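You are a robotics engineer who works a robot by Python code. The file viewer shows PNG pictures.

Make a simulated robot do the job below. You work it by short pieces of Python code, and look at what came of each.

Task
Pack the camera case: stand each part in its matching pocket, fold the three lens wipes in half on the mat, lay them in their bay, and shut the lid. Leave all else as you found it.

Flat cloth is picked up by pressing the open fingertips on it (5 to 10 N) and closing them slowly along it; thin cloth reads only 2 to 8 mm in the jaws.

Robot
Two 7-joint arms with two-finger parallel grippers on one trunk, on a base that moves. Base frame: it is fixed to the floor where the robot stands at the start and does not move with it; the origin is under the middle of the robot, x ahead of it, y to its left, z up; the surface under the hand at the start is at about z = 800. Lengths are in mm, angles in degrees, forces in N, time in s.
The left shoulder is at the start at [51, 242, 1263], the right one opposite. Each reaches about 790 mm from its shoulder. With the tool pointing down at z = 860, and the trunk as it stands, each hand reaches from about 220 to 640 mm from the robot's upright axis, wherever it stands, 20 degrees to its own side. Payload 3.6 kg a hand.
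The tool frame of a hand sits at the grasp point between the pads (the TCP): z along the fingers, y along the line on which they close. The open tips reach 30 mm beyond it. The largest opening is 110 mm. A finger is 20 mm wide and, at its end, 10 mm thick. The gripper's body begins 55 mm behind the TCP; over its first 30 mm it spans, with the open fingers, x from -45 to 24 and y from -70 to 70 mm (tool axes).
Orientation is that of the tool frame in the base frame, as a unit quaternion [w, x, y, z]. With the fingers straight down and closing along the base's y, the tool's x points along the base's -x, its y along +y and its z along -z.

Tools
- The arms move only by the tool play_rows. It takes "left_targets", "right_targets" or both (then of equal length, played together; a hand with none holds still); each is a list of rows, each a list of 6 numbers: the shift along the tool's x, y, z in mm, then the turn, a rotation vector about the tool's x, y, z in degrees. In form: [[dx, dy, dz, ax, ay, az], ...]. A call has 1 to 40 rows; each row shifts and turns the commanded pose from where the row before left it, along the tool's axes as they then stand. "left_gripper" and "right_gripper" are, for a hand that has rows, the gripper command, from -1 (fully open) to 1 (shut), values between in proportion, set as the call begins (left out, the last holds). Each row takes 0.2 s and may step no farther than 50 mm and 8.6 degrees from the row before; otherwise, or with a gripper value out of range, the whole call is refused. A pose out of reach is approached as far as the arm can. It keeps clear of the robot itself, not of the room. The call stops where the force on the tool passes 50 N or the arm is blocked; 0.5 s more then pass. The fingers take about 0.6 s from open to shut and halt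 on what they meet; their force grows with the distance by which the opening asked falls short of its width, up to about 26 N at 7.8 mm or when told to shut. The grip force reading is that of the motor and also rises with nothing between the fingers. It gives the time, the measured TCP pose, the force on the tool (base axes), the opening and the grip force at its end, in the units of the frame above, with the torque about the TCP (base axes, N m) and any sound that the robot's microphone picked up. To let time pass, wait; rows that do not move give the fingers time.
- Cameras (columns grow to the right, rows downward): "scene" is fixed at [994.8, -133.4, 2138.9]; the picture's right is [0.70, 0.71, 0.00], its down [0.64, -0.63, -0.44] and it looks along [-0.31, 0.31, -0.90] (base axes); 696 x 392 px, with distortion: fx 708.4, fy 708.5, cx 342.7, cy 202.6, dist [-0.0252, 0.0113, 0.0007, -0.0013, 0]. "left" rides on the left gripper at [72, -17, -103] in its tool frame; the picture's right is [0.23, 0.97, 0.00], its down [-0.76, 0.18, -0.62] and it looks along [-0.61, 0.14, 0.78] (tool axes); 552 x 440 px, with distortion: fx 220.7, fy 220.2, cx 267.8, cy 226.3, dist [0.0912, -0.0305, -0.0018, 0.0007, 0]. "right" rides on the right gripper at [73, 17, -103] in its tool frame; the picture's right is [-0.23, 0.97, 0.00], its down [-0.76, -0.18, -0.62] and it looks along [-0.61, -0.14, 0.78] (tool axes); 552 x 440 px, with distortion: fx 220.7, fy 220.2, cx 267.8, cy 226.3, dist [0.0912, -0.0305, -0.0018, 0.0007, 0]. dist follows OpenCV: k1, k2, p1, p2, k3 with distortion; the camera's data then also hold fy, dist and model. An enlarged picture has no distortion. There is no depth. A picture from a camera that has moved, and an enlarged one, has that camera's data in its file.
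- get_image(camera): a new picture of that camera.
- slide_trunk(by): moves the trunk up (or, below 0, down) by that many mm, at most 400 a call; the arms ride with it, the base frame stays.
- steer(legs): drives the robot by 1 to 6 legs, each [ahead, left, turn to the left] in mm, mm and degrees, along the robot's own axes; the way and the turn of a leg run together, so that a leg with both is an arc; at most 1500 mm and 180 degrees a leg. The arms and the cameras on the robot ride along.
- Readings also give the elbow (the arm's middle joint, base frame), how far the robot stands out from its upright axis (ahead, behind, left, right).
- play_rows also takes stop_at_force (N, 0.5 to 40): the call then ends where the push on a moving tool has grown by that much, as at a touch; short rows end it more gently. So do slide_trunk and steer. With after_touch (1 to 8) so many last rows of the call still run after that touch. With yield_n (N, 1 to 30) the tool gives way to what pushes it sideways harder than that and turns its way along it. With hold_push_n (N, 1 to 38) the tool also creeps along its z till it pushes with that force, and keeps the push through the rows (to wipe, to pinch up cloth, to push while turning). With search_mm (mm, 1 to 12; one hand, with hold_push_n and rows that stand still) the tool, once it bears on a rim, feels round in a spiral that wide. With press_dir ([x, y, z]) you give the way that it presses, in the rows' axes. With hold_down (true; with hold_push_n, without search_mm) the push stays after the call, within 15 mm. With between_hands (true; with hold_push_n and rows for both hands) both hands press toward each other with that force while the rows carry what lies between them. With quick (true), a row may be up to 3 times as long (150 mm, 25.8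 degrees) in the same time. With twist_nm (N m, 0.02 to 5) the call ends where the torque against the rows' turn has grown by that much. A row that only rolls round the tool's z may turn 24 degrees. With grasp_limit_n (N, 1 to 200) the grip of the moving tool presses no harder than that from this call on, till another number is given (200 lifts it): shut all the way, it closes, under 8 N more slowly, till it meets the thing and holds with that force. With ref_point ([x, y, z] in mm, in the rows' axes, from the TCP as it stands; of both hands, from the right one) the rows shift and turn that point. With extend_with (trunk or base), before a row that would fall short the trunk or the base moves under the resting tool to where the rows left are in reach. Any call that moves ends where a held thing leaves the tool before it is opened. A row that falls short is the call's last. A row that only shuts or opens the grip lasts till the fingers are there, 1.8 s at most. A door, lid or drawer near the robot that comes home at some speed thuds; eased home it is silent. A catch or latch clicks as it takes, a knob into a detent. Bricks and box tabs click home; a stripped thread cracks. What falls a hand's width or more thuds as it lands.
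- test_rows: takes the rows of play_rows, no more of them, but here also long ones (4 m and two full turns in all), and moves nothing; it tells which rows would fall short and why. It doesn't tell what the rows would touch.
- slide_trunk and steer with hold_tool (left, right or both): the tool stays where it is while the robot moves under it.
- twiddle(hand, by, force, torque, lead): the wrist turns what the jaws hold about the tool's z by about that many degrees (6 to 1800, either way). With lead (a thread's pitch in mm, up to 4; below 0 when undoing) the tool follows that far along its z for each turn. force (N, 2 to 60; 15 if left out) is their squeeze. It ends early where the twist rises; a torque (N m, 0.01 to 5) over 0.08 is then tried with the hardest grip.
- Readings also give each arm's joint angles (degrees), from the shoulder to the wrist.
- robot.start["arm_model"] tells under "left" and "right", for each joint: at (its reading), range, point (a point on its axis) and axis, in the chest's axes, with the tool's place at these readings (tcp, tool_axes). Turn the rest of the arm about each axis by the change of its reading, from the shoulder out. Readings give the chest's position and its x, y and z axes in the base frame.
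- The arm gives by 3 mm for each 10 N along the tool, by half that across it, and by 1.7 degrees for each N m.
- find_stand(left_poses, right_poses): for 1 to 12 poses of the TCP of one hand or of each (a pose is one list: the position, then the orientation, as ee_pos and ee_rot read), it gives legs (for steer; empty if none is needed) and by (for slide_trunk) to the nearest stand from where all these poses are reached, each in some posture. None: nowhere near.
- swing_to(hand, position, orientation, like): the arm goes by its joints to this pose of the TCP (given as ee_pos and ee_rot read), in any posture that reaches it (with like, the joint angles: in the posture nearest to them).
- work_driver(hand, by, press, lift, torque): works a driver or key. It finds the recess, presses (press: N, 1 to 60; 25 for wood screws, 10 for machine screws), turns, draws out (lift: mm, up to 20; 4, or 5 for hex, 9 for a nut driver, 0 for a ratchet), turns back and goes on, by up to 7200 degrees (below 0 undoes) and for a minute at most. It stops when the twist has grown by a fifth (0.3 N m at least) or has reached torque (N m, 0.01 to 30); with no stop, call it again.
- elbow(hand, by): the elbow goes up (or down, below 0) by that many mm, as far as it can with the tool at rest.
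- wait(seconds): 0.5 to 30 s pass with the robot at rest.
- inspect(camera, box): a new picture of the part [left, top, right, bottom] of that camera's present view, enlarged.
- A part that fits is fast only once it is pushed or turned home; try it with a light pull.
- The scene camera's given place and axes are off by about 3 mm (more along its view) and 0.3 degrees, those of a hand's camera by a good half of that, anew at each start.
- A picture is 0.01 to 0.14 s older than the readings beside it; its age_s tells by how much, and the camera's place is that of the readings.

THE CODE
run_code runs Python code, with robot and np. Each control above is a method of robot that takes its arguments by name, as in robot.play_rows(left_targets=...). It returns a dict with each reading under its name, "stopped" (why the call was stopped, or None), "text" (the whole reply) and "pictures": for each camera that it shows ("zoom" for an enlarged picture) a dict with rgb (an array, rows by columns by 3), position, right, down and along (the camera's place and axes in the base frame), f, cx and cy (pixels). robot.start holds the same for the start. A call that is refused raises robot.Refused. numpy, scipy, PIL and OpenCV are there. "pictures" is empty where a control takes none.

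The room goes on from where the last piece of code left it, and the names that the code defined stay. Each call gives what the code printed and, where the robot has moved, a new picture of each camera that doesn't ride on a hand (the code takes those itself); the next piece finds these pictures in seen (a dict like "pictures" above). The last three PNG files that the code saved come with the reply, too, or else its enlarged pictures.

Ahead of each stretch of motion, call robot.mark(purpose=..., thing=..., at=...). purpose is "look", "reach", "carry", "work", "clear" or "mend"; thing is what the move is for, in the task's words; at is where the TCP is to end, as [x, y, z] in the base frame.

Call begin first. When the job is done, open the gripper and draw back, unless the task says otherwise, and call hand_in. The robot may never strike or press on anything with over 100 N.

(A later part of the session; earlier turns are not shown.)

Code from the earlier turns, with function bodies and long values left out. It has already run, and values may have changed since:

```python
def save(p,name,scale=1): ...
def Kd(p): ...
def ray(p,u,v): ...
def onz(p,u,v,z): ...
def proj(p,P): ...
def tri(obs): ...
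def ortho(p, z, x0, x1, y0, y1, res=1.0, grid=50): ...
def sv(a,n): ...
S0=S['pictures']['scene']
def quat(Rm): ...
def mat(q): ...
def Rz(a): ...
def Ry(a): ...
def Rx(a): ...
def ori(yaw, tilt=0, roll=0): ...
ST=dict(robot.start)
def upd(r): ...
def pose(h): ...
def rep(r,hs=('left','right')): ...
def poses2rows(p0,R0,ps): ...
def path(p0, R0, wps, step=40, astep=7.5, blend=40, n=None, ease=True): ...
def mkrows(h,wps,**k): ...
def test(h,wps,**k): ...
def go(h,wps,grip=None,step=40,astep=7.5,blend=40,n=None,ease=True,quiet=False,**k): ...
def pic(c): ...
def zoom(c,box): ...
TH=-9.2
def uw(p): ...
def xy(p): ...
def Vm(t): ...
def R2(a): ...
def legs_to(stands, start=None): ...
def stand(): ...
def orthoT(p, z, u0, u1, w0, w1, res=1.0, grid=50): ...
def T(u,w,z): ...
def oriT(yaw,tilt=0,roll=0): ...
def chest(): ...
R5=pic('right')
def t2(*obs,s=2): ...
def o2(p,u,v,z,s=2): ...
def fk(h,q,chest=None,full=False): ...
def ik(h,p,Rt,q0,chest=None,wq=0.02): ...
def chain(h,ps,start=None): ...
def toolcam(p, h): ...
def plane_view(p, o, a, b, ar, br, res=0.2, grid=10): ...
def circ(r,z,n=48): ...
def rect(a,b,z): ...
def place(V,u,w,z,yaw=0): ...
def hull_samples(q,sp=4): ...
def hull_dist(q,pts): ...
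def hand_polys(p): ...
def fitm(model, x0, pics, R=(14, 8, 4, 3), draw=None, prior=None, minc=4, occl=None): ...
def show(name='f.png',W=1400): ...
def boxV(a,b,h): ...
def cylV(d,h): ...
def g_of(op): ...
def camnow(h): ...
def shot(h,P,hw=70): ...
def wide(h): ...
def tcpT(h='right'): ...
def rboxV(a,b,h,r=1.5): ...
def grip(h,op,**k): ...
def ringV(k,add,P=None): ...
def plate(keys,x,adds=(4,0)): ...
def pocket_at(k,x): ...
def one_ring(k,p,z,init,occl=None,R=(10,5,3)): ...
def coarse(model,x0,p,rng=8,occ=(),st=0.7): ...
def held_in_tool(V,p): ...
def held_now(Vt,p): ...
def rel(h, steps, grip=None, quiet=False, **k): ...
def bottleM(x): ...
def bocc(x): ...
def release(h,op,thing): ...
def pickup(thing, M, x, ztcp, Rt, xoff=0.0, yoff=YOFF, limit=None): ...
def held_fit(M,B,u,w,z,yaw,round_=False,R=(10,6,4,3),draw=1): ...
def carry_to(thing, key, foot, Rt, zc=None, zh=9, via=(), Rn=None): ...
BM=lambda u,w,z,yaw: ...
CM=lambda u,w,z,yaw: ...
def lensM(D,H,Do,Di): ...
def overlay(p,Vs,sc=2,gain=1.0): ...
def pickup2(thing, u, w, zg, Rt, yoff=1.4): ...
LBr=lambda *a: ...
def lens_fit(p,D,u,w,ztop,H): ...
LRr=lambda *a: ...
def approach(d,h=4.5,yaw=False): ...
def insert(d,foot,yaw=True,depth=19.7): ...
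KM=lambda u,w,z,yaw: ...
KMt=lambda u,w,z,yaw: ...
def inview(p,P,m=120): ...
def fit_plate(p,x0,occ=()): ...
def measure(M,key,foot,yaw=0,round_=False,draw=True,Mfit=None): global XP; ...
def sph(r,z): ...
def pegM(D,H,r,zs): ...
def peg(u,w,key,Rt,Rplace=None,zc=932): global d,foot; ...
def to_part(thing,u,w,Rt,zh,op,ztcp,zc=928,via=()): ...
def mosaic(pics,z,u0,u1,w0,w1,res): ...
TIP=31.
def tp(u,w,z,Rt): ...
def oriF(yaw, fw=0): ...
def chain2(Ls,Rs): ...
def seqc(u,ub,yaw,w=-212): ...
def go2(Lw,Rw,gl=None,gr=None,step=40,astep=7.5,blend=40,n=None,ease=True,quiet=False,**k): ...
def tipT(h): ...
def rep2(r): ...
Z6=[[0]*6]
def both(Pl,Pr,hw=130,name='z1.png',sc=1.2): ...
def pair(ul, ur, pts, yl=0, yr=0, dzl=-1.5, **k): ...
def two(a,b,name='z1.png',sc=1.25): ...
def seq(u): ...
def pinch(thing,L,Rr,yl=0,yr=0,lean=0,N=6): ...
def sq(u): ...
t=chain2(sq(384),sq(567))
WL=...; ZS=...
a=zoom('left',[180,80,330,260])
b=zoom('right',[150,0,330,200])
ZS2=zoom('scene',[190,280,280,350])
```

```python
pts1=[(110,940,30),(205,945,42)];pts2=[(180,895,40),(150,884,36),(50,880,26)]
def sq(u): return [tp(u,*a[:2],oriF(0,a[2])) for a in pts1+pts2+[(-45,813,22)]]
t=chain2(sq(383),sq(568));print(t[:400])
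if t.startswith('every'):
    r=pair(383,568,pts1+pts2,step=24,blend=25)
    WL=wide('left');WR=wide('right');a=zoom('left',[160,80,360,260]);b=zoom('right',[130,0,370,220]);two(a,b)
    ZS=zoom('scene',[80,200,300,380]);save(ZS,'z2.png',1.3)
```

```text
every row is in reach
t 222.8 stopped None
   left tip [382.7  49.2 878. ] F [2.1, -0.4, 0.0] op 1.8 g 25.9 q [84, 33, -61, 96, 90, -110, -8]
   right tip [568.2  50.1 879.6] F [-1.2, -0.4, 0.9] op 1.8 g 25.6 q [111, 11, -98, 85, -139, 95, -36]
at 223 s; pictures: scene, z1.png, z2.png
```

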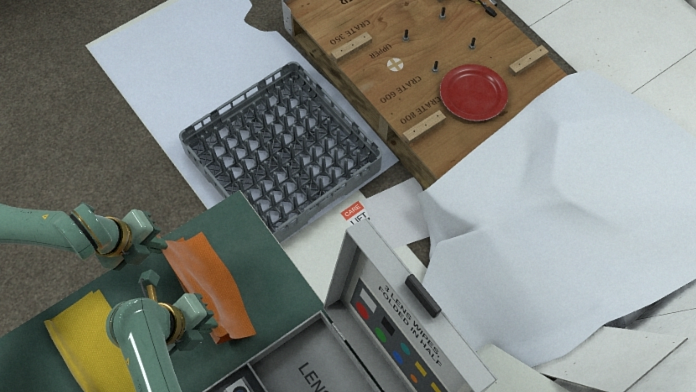

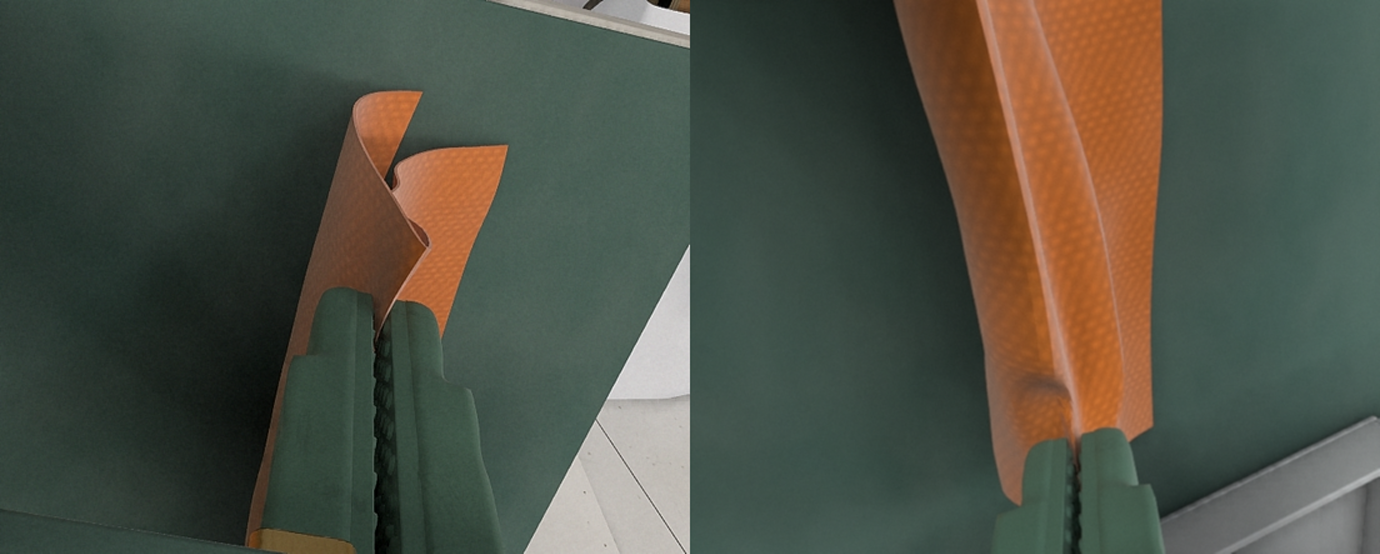

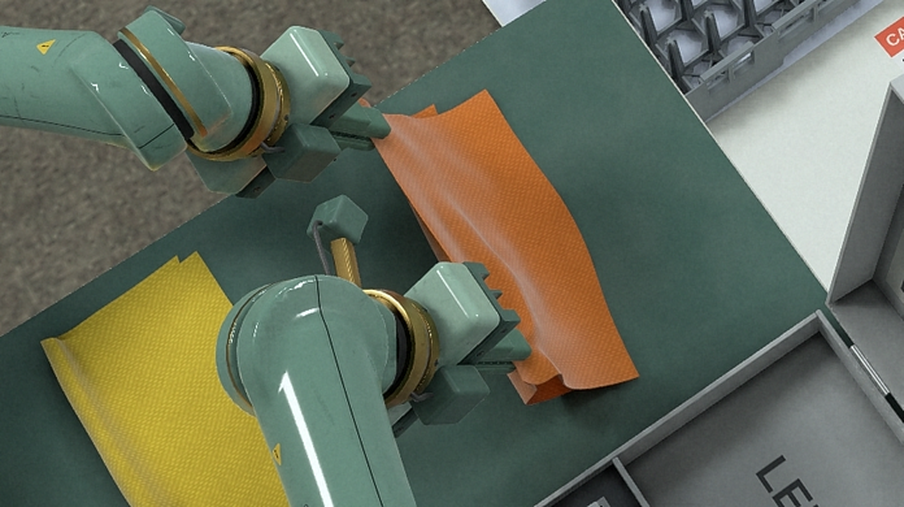

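```python
r=pair(384,567,[(-10,838,20),(-48,812,14)],step=16,blend=20)
WL=wide('left');WR=wide('right');a=zoom('left',[240,100,410,250]);b=zoom('right',[190,0,420,230]);two(a,b,'z1.png',1.2)
ZS=zoom('scene',[80,220,280,380]);save(ZS,'z2.png',1.3)
sv(orthoT(ZS,803,320,660,-120,120,0.4,20),'z3.png')
```

```text
t 225.1 stopped None
   left tip [383.8 -47.8 810.3] F [0.6, -0.1, 0.0] op 1.8 g 26.0 q [79, 40, -67, 109, 99, -114, 4]
   right tip [567.  -48.2 813. ] F [0.2, 0.4, 1.6] op 1.8 g 26.2 q [104, 12, -98, 96, -135, 98, -28]
at 225 s; pictures: scene, z1.png, z2.png, z3.png
```

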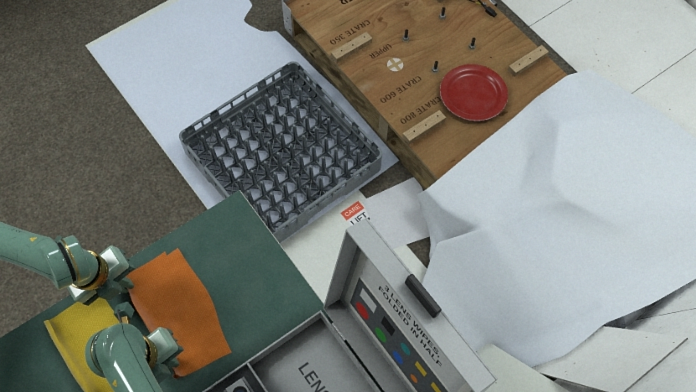

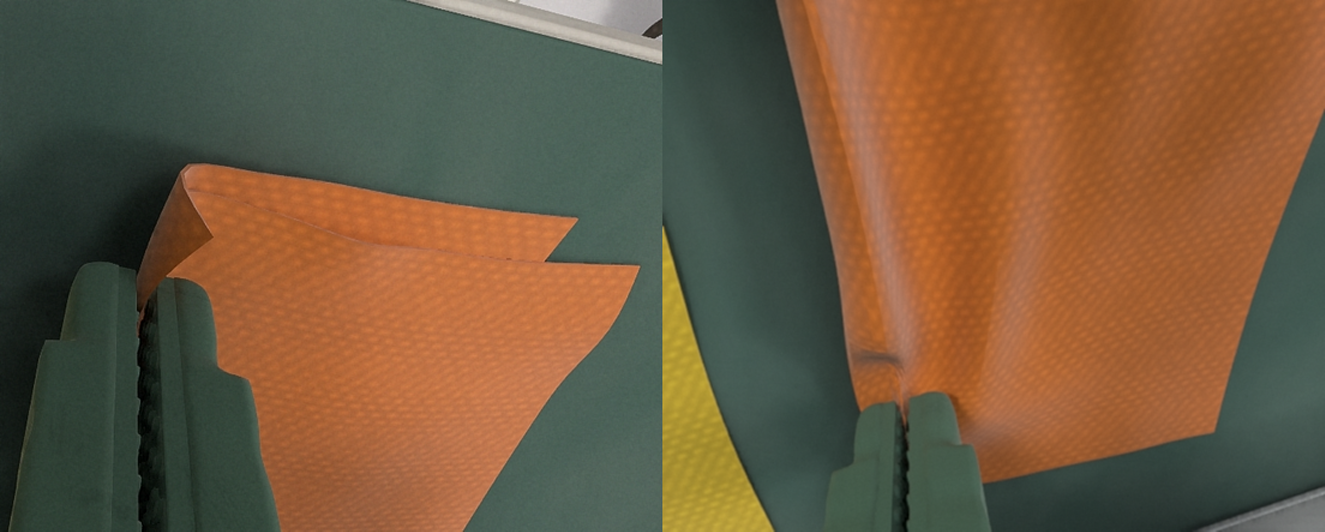

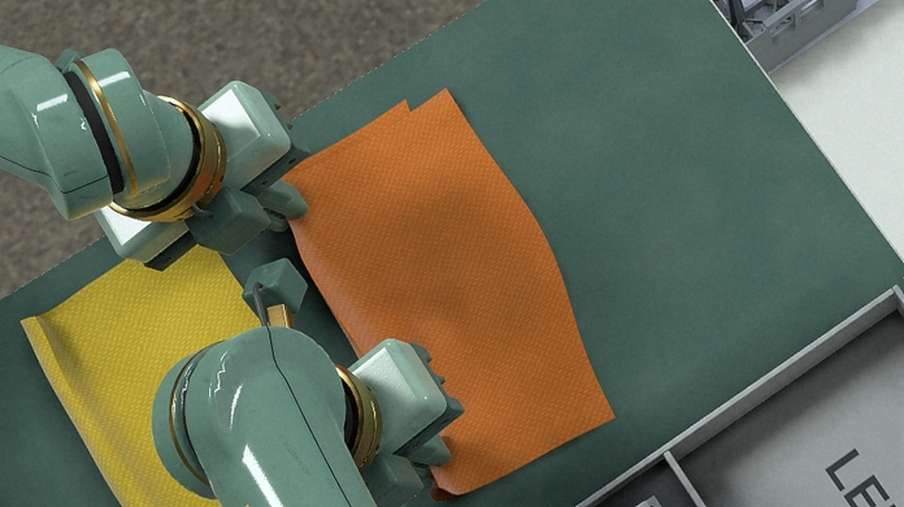

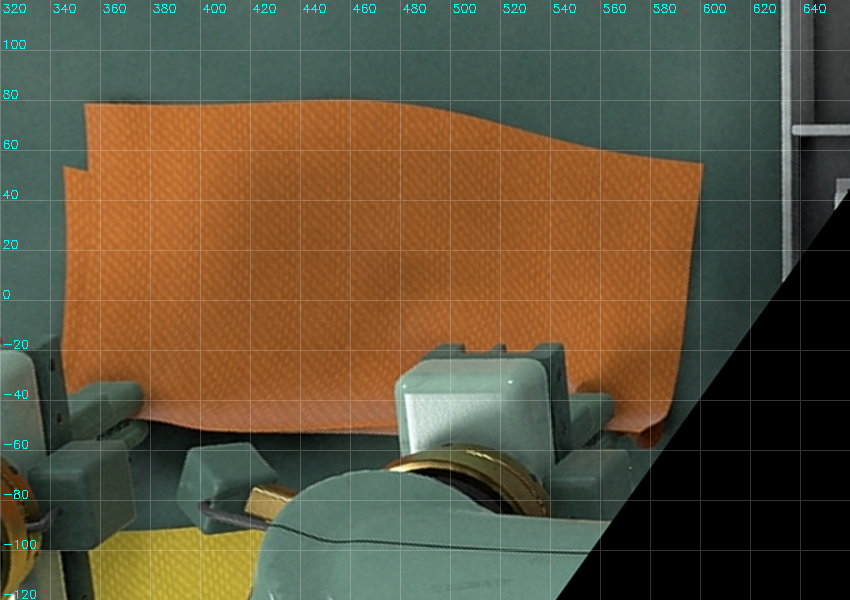

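```python
r=go2([tp(383,-61,808.5,oriF(0,12))],[tp(568,-52,811,oriF(0,12))],step=8,quiet=True)
robot.mark(purpose='clear',thing='orange lens wipe',at=list(T(568,-55,925)))
r=upd(robot.play_rows(left_targets=Z6*2,right_targets=Z6*2,left_gripper=g_of(18),right_gripper=g_of(18)))
r=go2([tp(383,-66,835,oriF(0,10)),tp(380,-60,890,oriF(0))],[tp(568,-57,837,oriF(0,10)),tp(568,-55,892,oriF(0))],step=35,blend=20)
WL=wide('left');WR=wide('right');a=zoom('left',[195,90,385,230]);b=zoom('right',[160,0,400,210]);two(a,b)
ZS=zoom('scene',[80,220,280,380]);sv(orthoT(ZS,803,320,660,-120,120,0.4,20),'z3.png')
```

```text
t 229.8 stopped None
   left tip [379.5 -60.6 889.2] F [0.4, -0.5, 0.0] op 18.0 g 0.2 q [97, 38, -74, 99, 131, -128, 9]
   right tip [568.5 -54.  888.6] F [0.2, -0.2, -0.5] op 18.0 g 0.0 q [111, 12, -93, 86, -118, 108, -44]
at 230 s; pictures: scene, z1.png, z3.png
```

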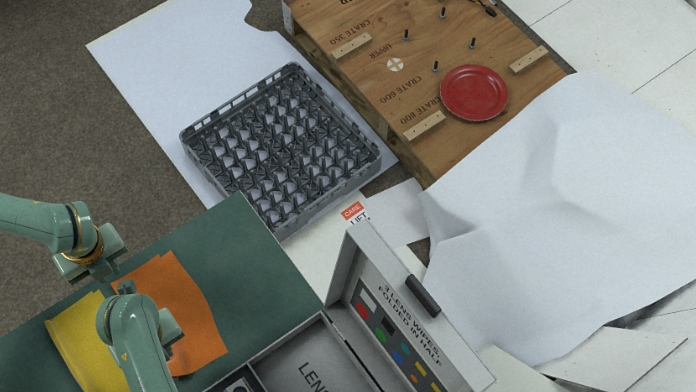

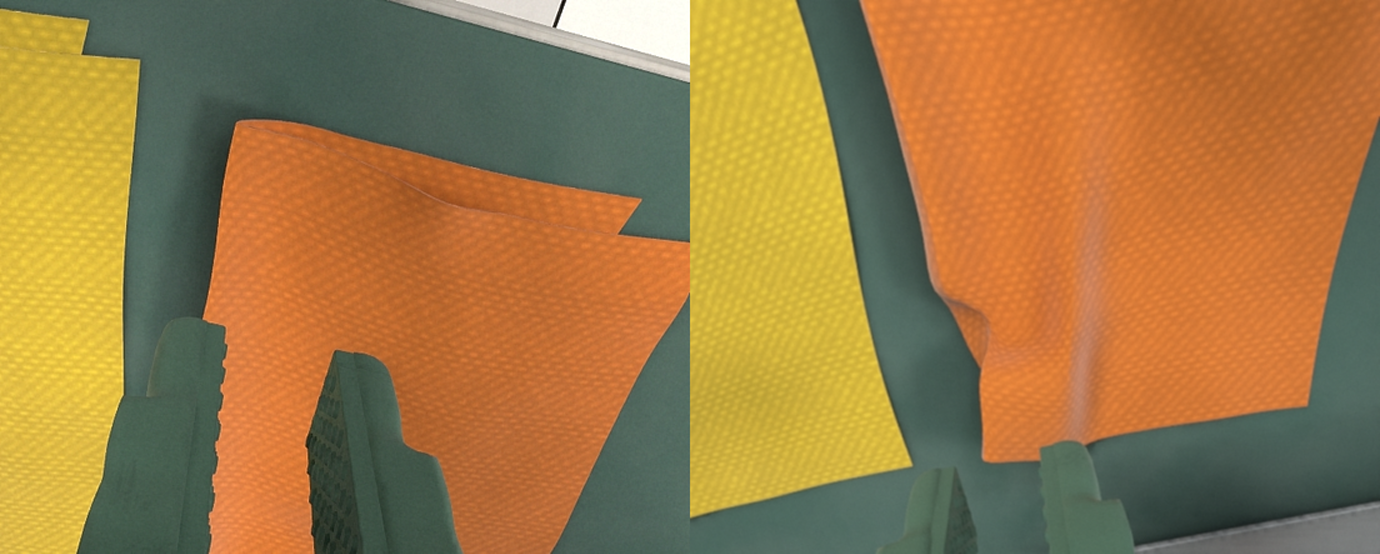

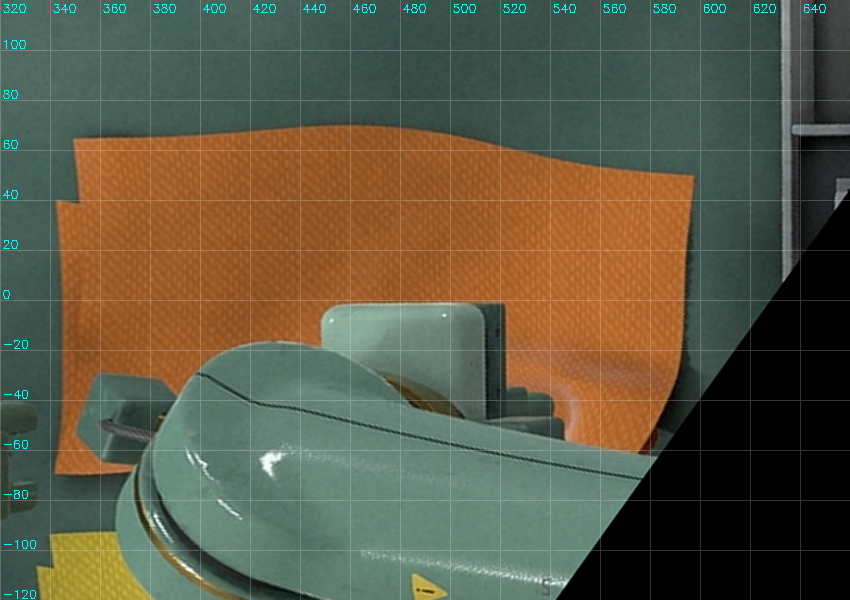

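```python
sv(np.concatenate([orthoT(WL,803,320,560,-130,110,0.36,20),orthoT(WR,806,440,680,-130,110,0.36,20)],1),'z1.png')
def at_stand(st,ps):
    x,y,h=ST['robot x, y, heading'];p1=xy([st[0],st[1],0.]);Rr=Rz(h-(st[2]+TH))
    return [(np.array([x,y,0])+Rr@(p-p1),Rr@Rt) for p,Rt in ps]
def lay(u,lean=14): return [tp(u,60,1025,oriF(0,25)),tp(u,235,1000,oriF(0,45)),tp(u,235,945,oriF(0,45)),tp(u,180,895,oriF(0,32)),tp(u,105,822,oriF(0,lean)),tp(u,100,900,oriF(0,lean+5)),tp(u,60,960,oriF(0,20))]
def pick(u,w): return [tp(u,w,890,oriF(0,0)),tp(u,w,803,oriF(0,3)),tp(u,w+110,940,oriF(0,10)),tp(u,w+120,1025,oriF(0,15))]
def short(t): return 'ok' if t.startswith('every') else ' / '.join(l[:125] for l in t.split('\n'))
for st in[(660,-608,79),(665,-600,80),(665,-590,80),(665,-615,76)]:
    print(st,'lay',short(chain2(at_stand(st,lay(714)),at_stand(st,lay(900)))))
    print('   yellow',short(chain2(at_stand(st,pick(378,-208)),at_stand(st,pick(566,-208)))))
    print('   purple',short(chain2(at_stand(st,pick(667,-257)),at_stand(st,pick(855,-257)))))
# bay and lid from the start pictures
print('bay back inner corner',o2(S0,322,313,845,1),o2(S0,249,364,845,1))
sv(orthoT(R5,845,740,1000,40,330,0.35,20),'z2.png')
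```

```text
(660, -608, 79) lay right hand would fall short: row 2, 3, 4 (row 2: the arm is stretched; short by 40.0 mm and 5.0 degrees; another posture of t
   yellow ok
   purple ok
(665, -600, 80) lay right hand would fall short: row 2, 3 (row 2: the arm is stretched; short by 20.0 mm and 2.0 degrees; another posture of the 
   yellow ok
   purple ok
(665, -590, 80) lay right hand would fall short: row 2 (row 2: the arm is stretched; short by 4.0 mm and 0.0 degrees; another posture of the arm 
   yellow left hand would fall short: row 2 (row 2: joint 4 at its end (1 is at the shoulder); short by 87.0 mm and 4.0 degrees; anothe
   purple ok
(665, -615, 76) lay right hand would fall short: row 2, 3, 4, 5 (row 2: the arm is stretched; short by 74.0 mm and 9.0 degrees; another posture o
   yellow right hand would fall short: row 3, 4 (row 3: joint 2 at its end (1 is at the shoulder); short by 103.0 mm and 5.0 degrees; n
   purple ok
bay back inner corner [650.  232.6 845. ] [651.5  68.4 845. ]
at 230 s; pictures: scene, z1.png, z2.png
```

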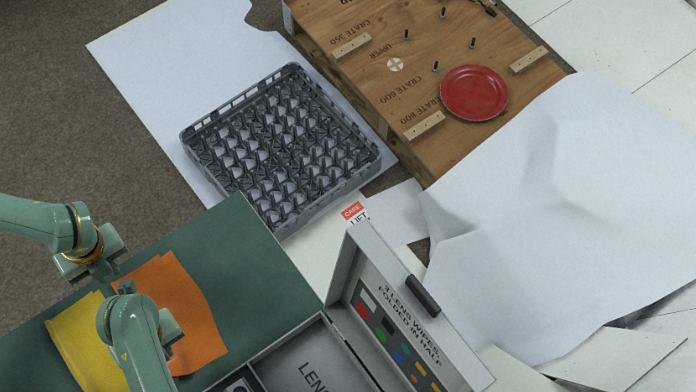

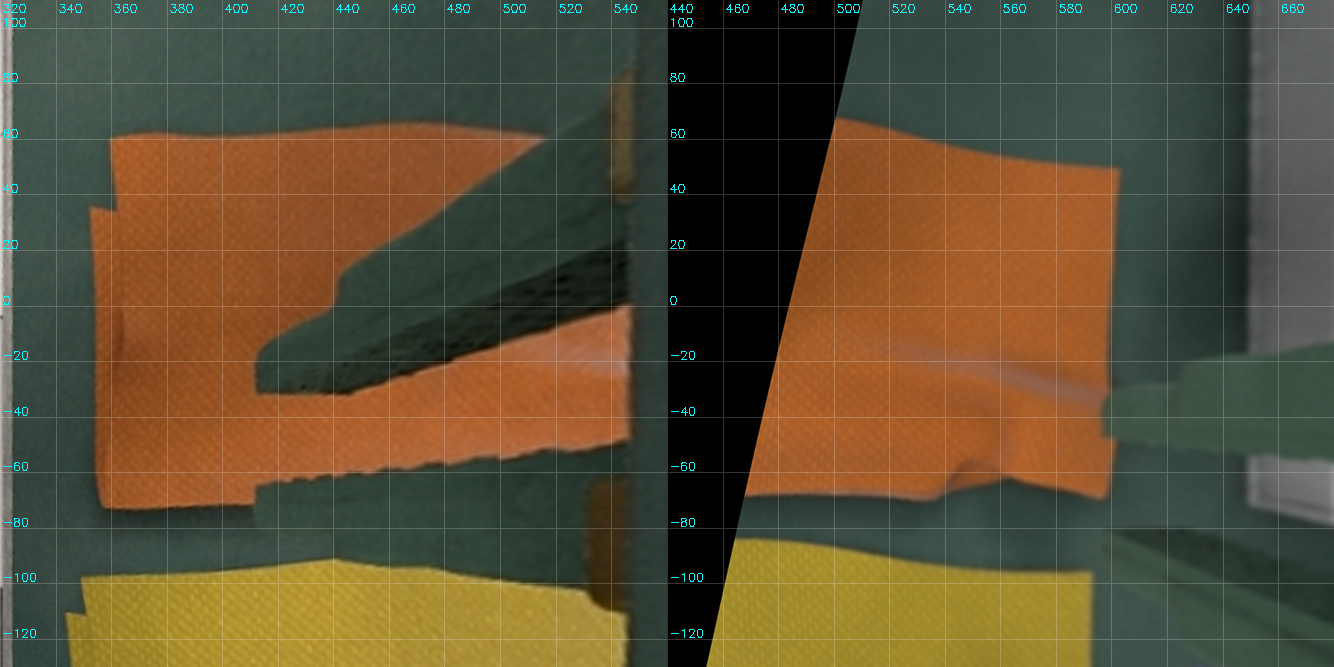

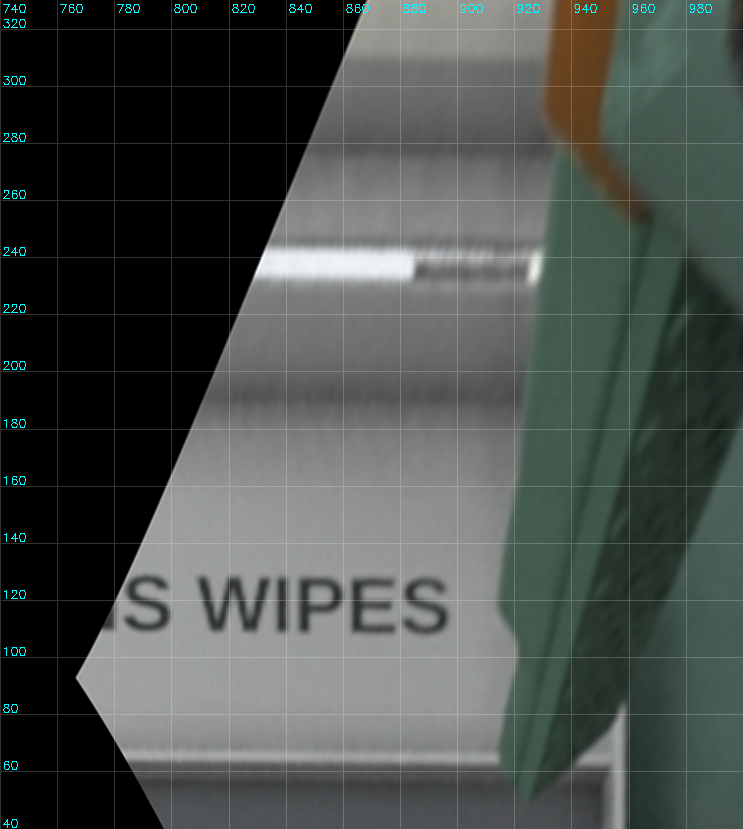

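```python
LAY=[(70,1028,28),(200,1010,50),(250,972,56),(222,938,50),(160,878,32),(100,823,14)]
def lay(u): return [tp(u,a[0],a[1],oriF(0,a[2])) for a in LAY+[(96,900,18),(60,960,20)]]
def pick(u,w): return [tp(u,w,890,oriF(0,0)),tp(u,w,803,oriF(0,2)),tp(u,w+110,940,oriF(0,10)),tp(u,w+120,1025,oriF(0,15))]
for st in[(665,-600,80),(665,-603,82),(670,-600,83),(665,-606,84)]:
    print(st,'lay',short(chain2(at_stand(st,lay(712)),at_stand(st,lay(898)))))
    print('   yellow',short(chain2(at_stand(st,pick(380,-208)),at_stand(st,pick(566,-208)))))
    print('   purple',short(chain2(at_stand(st,pick(667,-257)),at_stand(st,pick(855,-257)))))
print('orange here',short(chain2(pick(386,-63)+[tp(560,40,1028,oriF(0,25))],pick(572,-58)+[tp(746,40,1028,oriF(0,25))])))
```

```text
(665, -600, 80) lay ok
   yellow ok
   purple ok
(665, -603, 82) lay ok
   yellow ok
   purple ok
(670, -600, 83) lay ok
   yellow ok
   purple ok
(665, -606, 84) lay ok
   yellow ok
   purple ok
orange here ok
at 230 s; pictures: scene
```

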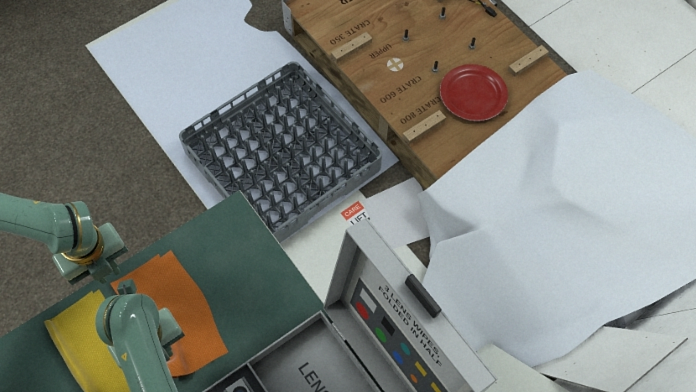

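```python
def pinch(thing,L,Rr,ol,orr,lean=2,N=6):
    robot.mark(purpose='reach',thing=thing,at=list(T(*Rr)+[0,0,TIP-5]))
    go2([tp(L[0],L[1],L[2]+35,oriF(0,lean)),tp(*L,oriF(0,lean))],[tp(Rr[0],Rr[1],Rr[2]+35,oriF(0,lean)),tp(*Rr,oriF(0,lean))],g_of(ol),g_of(orr),step=28,blend=15,quiet=True)
    robot.mark(purpose='work',thing=thing,at=list(pose('right')[0]-[0,0,4]))
    for i in range(4):
        r=upd(robot.play_rows(left_targets=Z6*(6 if i==0 else 3),right_targets=Z6*(6 if i==0 else 3),hold_push_n=N))
        if min(ST['left_contact_force'][2],ST['right_contact_force'][2])>N-2.2: break
    rep2(r);both(T(*L),T(*Rr),hw=100,sc=1,name='z2.png')
    r=upd(robot.play_rows(left_targets=Z6*6,right_targets=Z6*6,hold_push_n=N,grasp_limit_n=7.5,left_gripper=1,right_gripper=1));rep2(r)
    return both(T(*L),T(*Rr),hw=100,sc=1)
a,b=pinch('orange lens wipe',(386,-60,806),(574,-57,808),40,34)
```

```text
t 232.6 stopped None
   left tip [387.1 -60.  800.2] F [-0.8, -1.0, 5.9] op 39.9 g 0.3 q [83, 37, -71, 100, 113, -120, 3]
   right tip [574.3 -57.1 802.1] F [0.7, -1.4, 6.0] op 33.9 g 0.0 q [102, 12, -97, 89, -125, 98, -37]
t 236.2 stopped None
   left tip [387.2 -59.3 800.6] F [1.5, 1.0, 4.0] op 12.0 g 5.7 q [83, 37, -71, 100, 112, -120, 3]
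   right tip [573.9 -57.2 802.6] F [1.0, -1.7, 8.5] op 12.6 g 5.9 q [102, 13, -97, 89, -124, 98, -37]
at 236 s; pictures: scene, z2.png, z1.png
```

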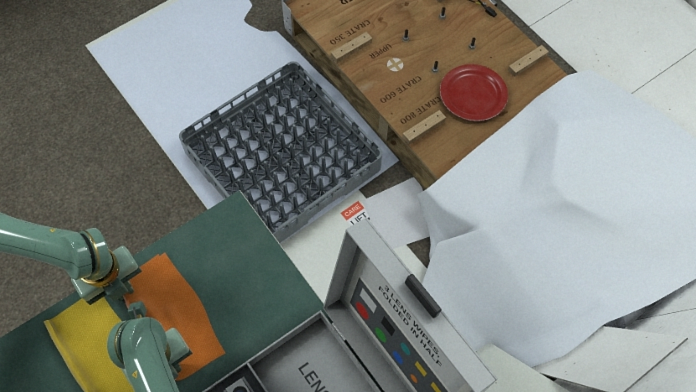

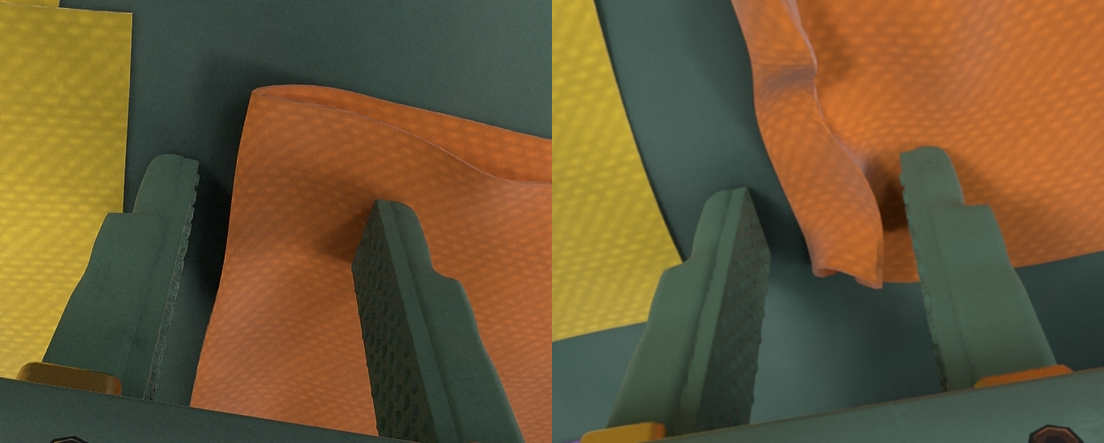

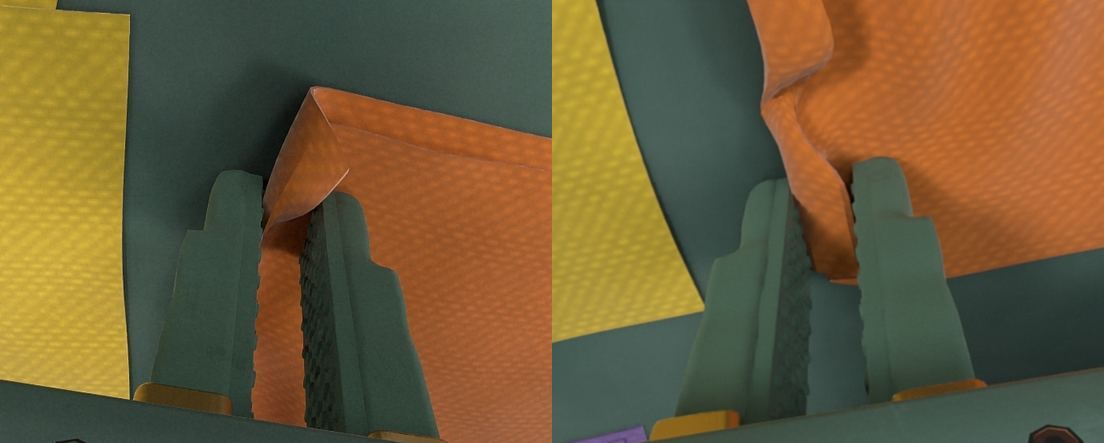

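```python
r=upd(robot.play_rows(left_targets=Z6*3,right_targets=Z6*3,hold_push_n=4,grasp_limit_n=20,left_gripper=1,right_gripper=1));rep2(r)
both(T(386,-60,806),T(574,-57,806),hw=100,sc=1,name='z2.png')
if min(ST['left_opening'],ST['right_opening'])>1.0:
    robot.mark(purpose='carry',thing='orange lens wipe',at=list(T(900,95,853)))
    r=pair(388,572,[(-40,845,4),(30,935,10),(45,985,18)],step=28,blend=25)
    WL=wide('left');WR=wide('right');a=zoom('left',[190,60,350,210]);b=zoom('right',[160,0,360,200]);two(a,b)
    ZS=zoom('scene',[80,200,300,380]);save(ZS,'z3.png',1.3)
```

```text
t 237.3 stopped None
   left tip [387.  -60.  800.9] F [2.4, 1.7, 4.5] op 9.6 g 16.3 q [83, 37, -71, 100, 113, -120, 3]
   right tip [572.8 -58.3 805.6] F [-4.0, -1.1, 9.6] op 4.2 g 22.6 q [103, 13, -97, 89, -124, 99, -37]
t 239.8 stopped None
   left tip [388.2  45.4 980.7] F [0.6, -0.4, -0.5] op 2.4 g 25.7 q [102, 28, -64, 84, 116, -127, -1]
   right tip [573.2  46.5 981.6] F [-0.2, -0.7, 0.3] op 2.4 g 23.4 q [123, 9, -96, 74, -122, 104, -52]
at 240 s; pictures: scene, z2.png, z1.png, z3.png
```

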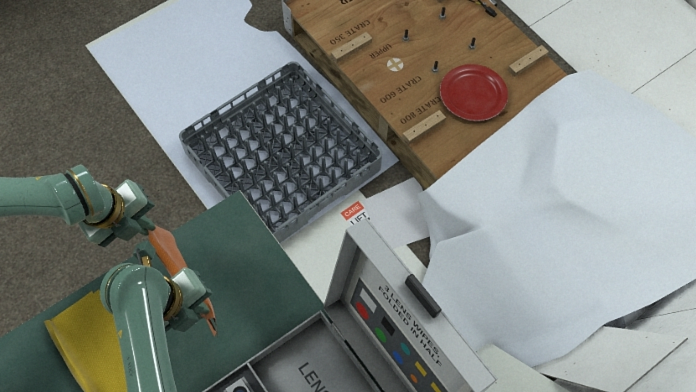

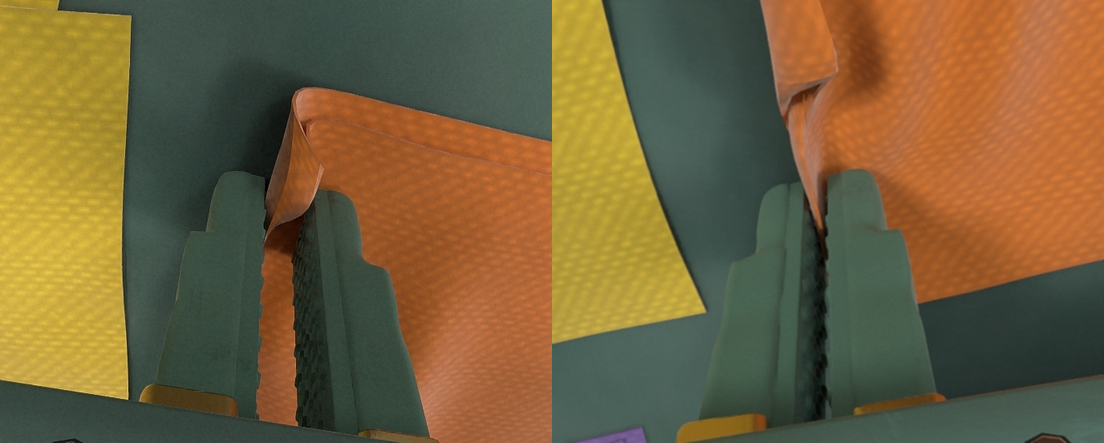

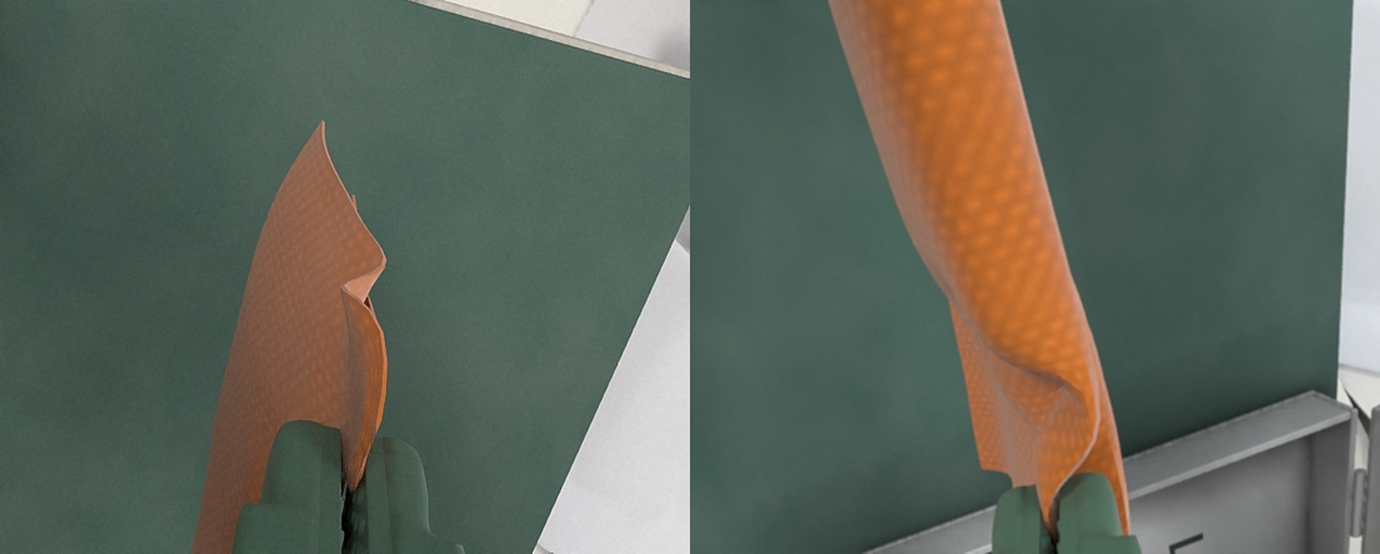

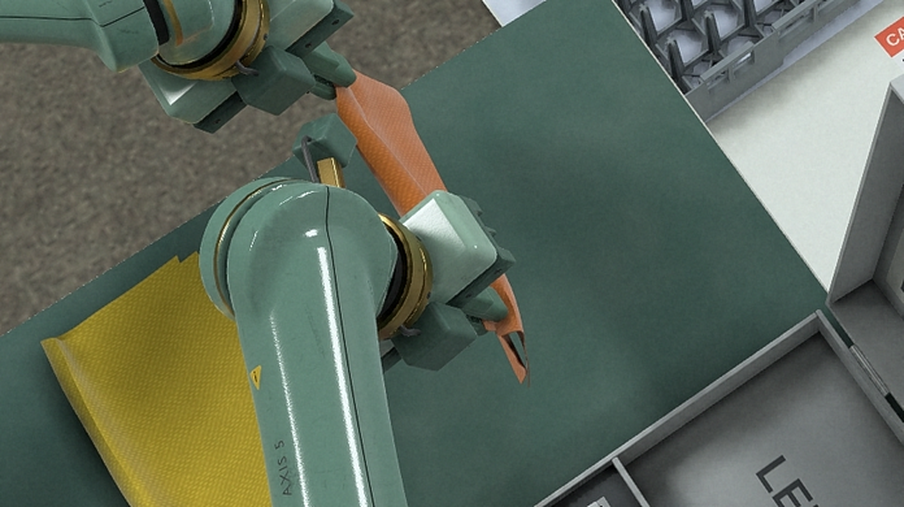

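```python
r=pair(388,572,[(40,1028,26)],step=30,quiet=True)
legs,tr=legs_to([(665,-604,82)]);print(legs)
r=upd(robot.steer(legs=legs));print(r['stopped'],stand(),chest());rep2(r)
def sq(u): return [tp(u,a[0],a[1],oriF(0,a[2])) for a in LAY]
t=chain2(sq(714),sq(898));print(short(t))
if t.startswith('every'):
    r=pair(714,898,LAY[:2]+[(240,990,55)],step=32,blend=40)
    WL=wide('left');WR=wide('right');two(WL,WR)
    ZS=zoom('scene',[230,240,450,392]);save(ZS,'z3.png',1.3)
```

```text
[[-22.660118884536587, -45.94377766335978, -14.299999999999997]]
None [ 662.7 -603.1   82.1] (array([92.7,  0.1]), np.float64(1082.9), 14.9)
t 242.9 stopped None
   left tip [ 588.5   53.2 1025.7] F [0.3, -0.2, -0.4] op 2.4 g 26.4 q [105, 31, -63, 92, 114, -126, 2]
   right tip [ 767.3    9.3 1026.4] F [-0.4, -0.6, 0.7] op 2.4 g 24.2 q [128, 10, -96, 80, -125, 104, -47]
ok
t 246.7 stopped None
   left tip [715.6 239.3 989.4] F [0.2, -0.3, -0.1] op 2.4 g 25.9 q [105, -3, -77, 37, 56, -72, -14]
   right tip [899.3 239.6 989.6] F [-0.2, -1.3, 2.3] op 2.4 g 23.8 q [108, 9, -88, 39, -129, 51, -71]
at 247 s; pictures: scene, z1.png, z3.png
```

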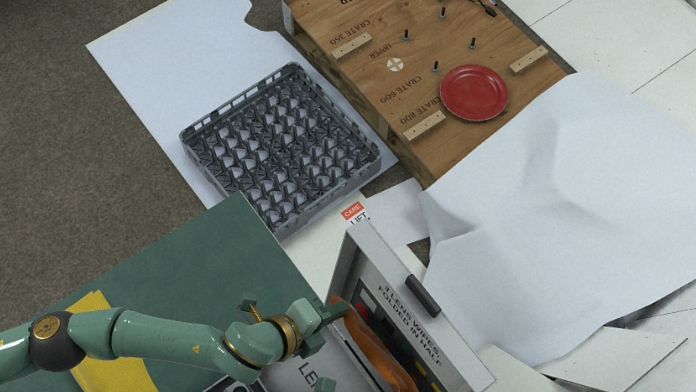

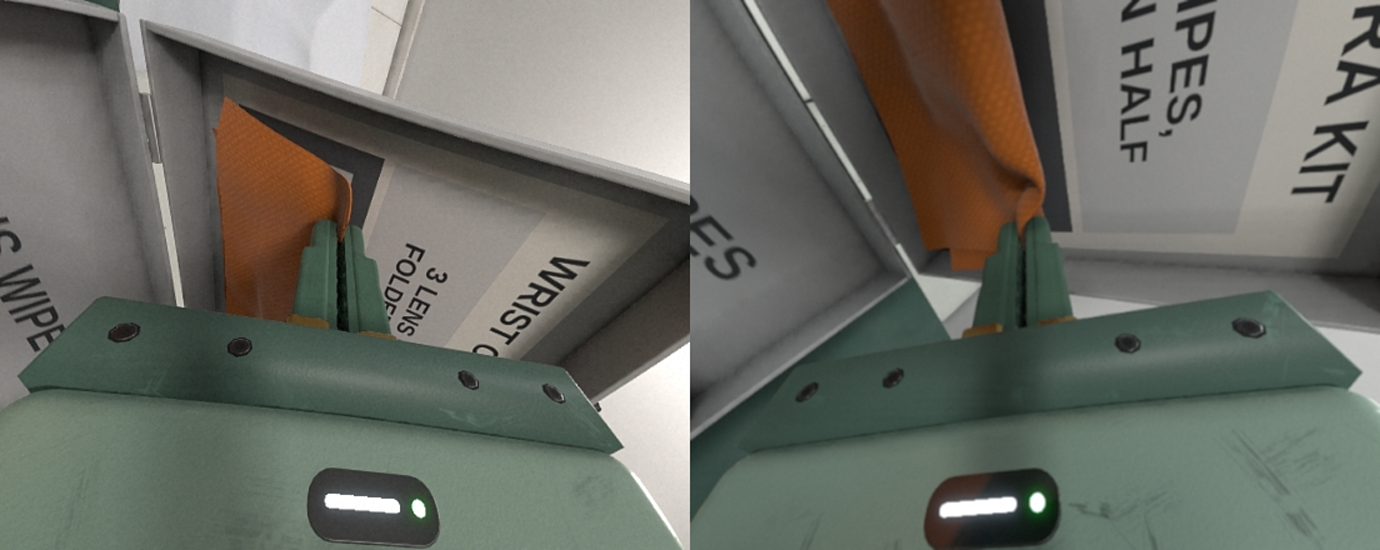

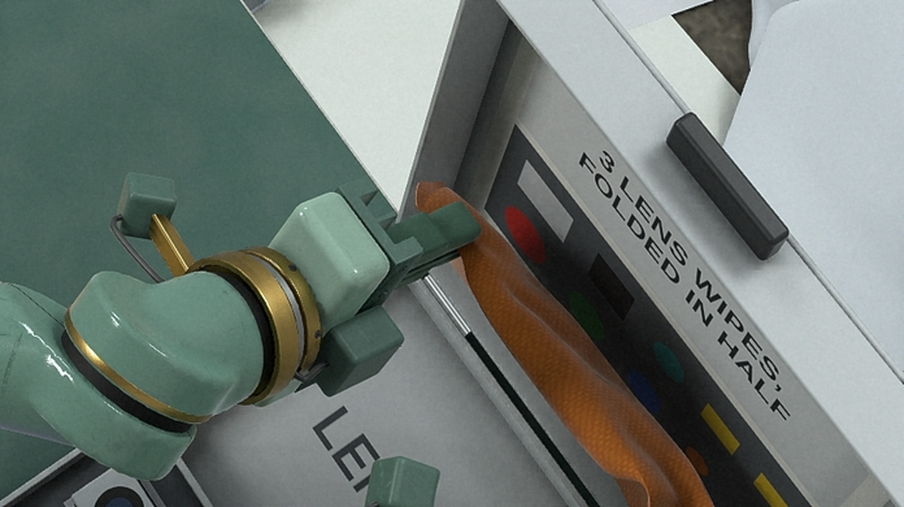

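```python
r=pair(714,897,[(240,950,54),(212,922,48),(158,872,31),(104,824,14)],step=18,blend=25)
WL=wide('left');WR=wide('right');two(WL,WR)
ZS=zoom('scene',[230,280,400,392]);save(ZS,'z3.png',1.2)
```

```text
t 250.2 stopped None
   left tip [713.1 103.9 822.7] F [0.4, -0.5, -0.1] op 2.4 g 26.4 q [93, -1, -69, 43, 88, -104, -9]
   right tip [896.9 103.4 824.8] F [0.0, -0.5, 0.4] op 2.4 g 24.5 q [104, 11, -98, 45, -116, 84, -87]
at 250 s; pictures: scene, z1.png, z3.png
```

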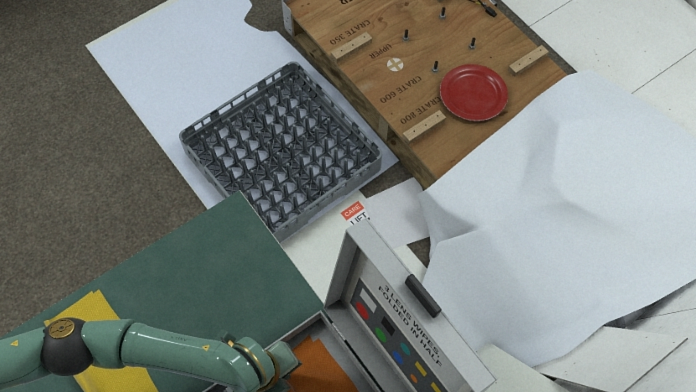

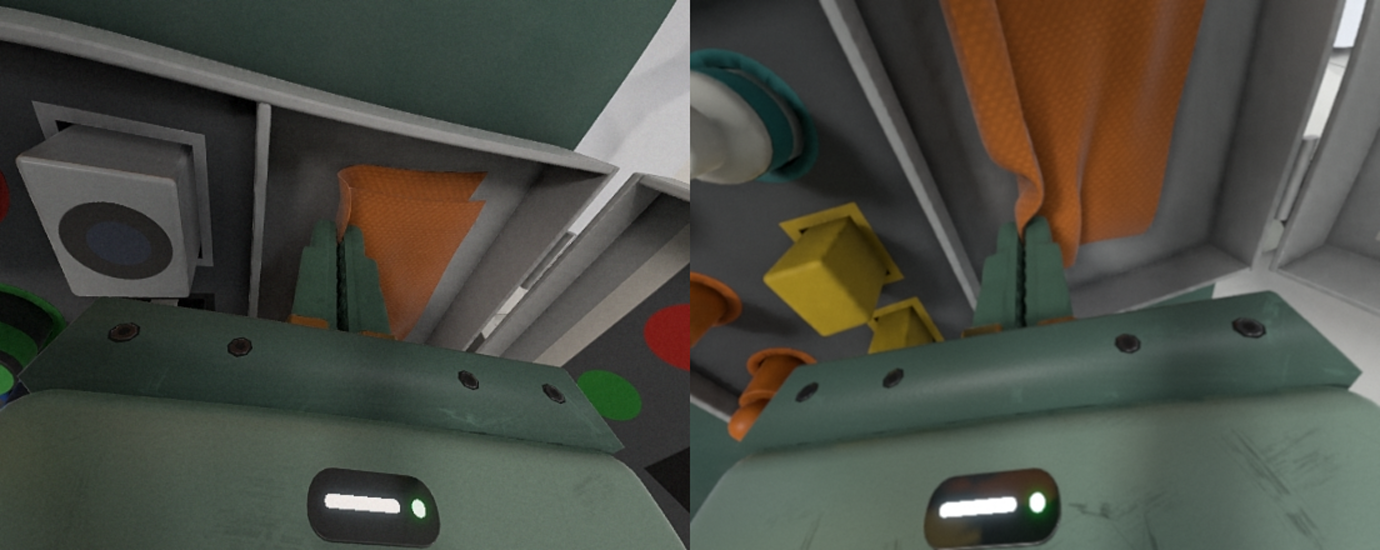

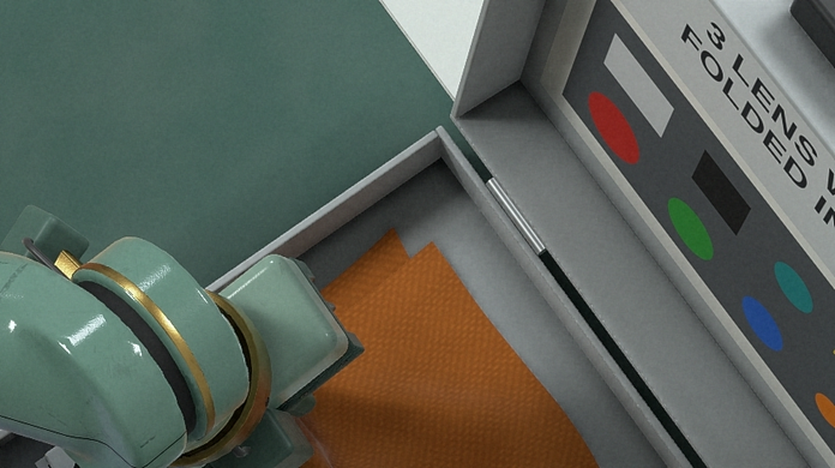

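```python
robot.mark(purpose='clear',thing='orange lens wipe',at=list(T(897,90,960)))
r=upd(robot.play_rows(left_targets=Z6*2,right_targets=Z6*2,left_gripper=g_of(18),right_gripper=g_of(18)))
r=pair(713,897,[(99,850,14),(95,930,18)],step=32,blend=20)
WL=wide('left');WR=wide('right');a=zoom('left',[170,70,400,250]);b=zoom('right',[130,0,420,230]);two(a,b)
sv(np.concatenate([orthoT(WL,807,640,900,40,260,0.4,20),orthoT(WR,811,740,1000,40,260,0.4,20)],1),'z2.png')
```

```text
t 252.6 stopped None
   left tip [713.7  95.2 928.6] F [0.5, -0.7, -0.2] op 18.3 g 0.1 q [101, 2, -67, 54, 98, -118, 3]
   right tip [896.   95.3 929.9] F [0.1, -0.7, 0.5] op 18.3 g 0.0 q [115, 16, -98, 56, -116, 91, -85]
at 253 s; pictures: scene, z1.png, z2.png
```

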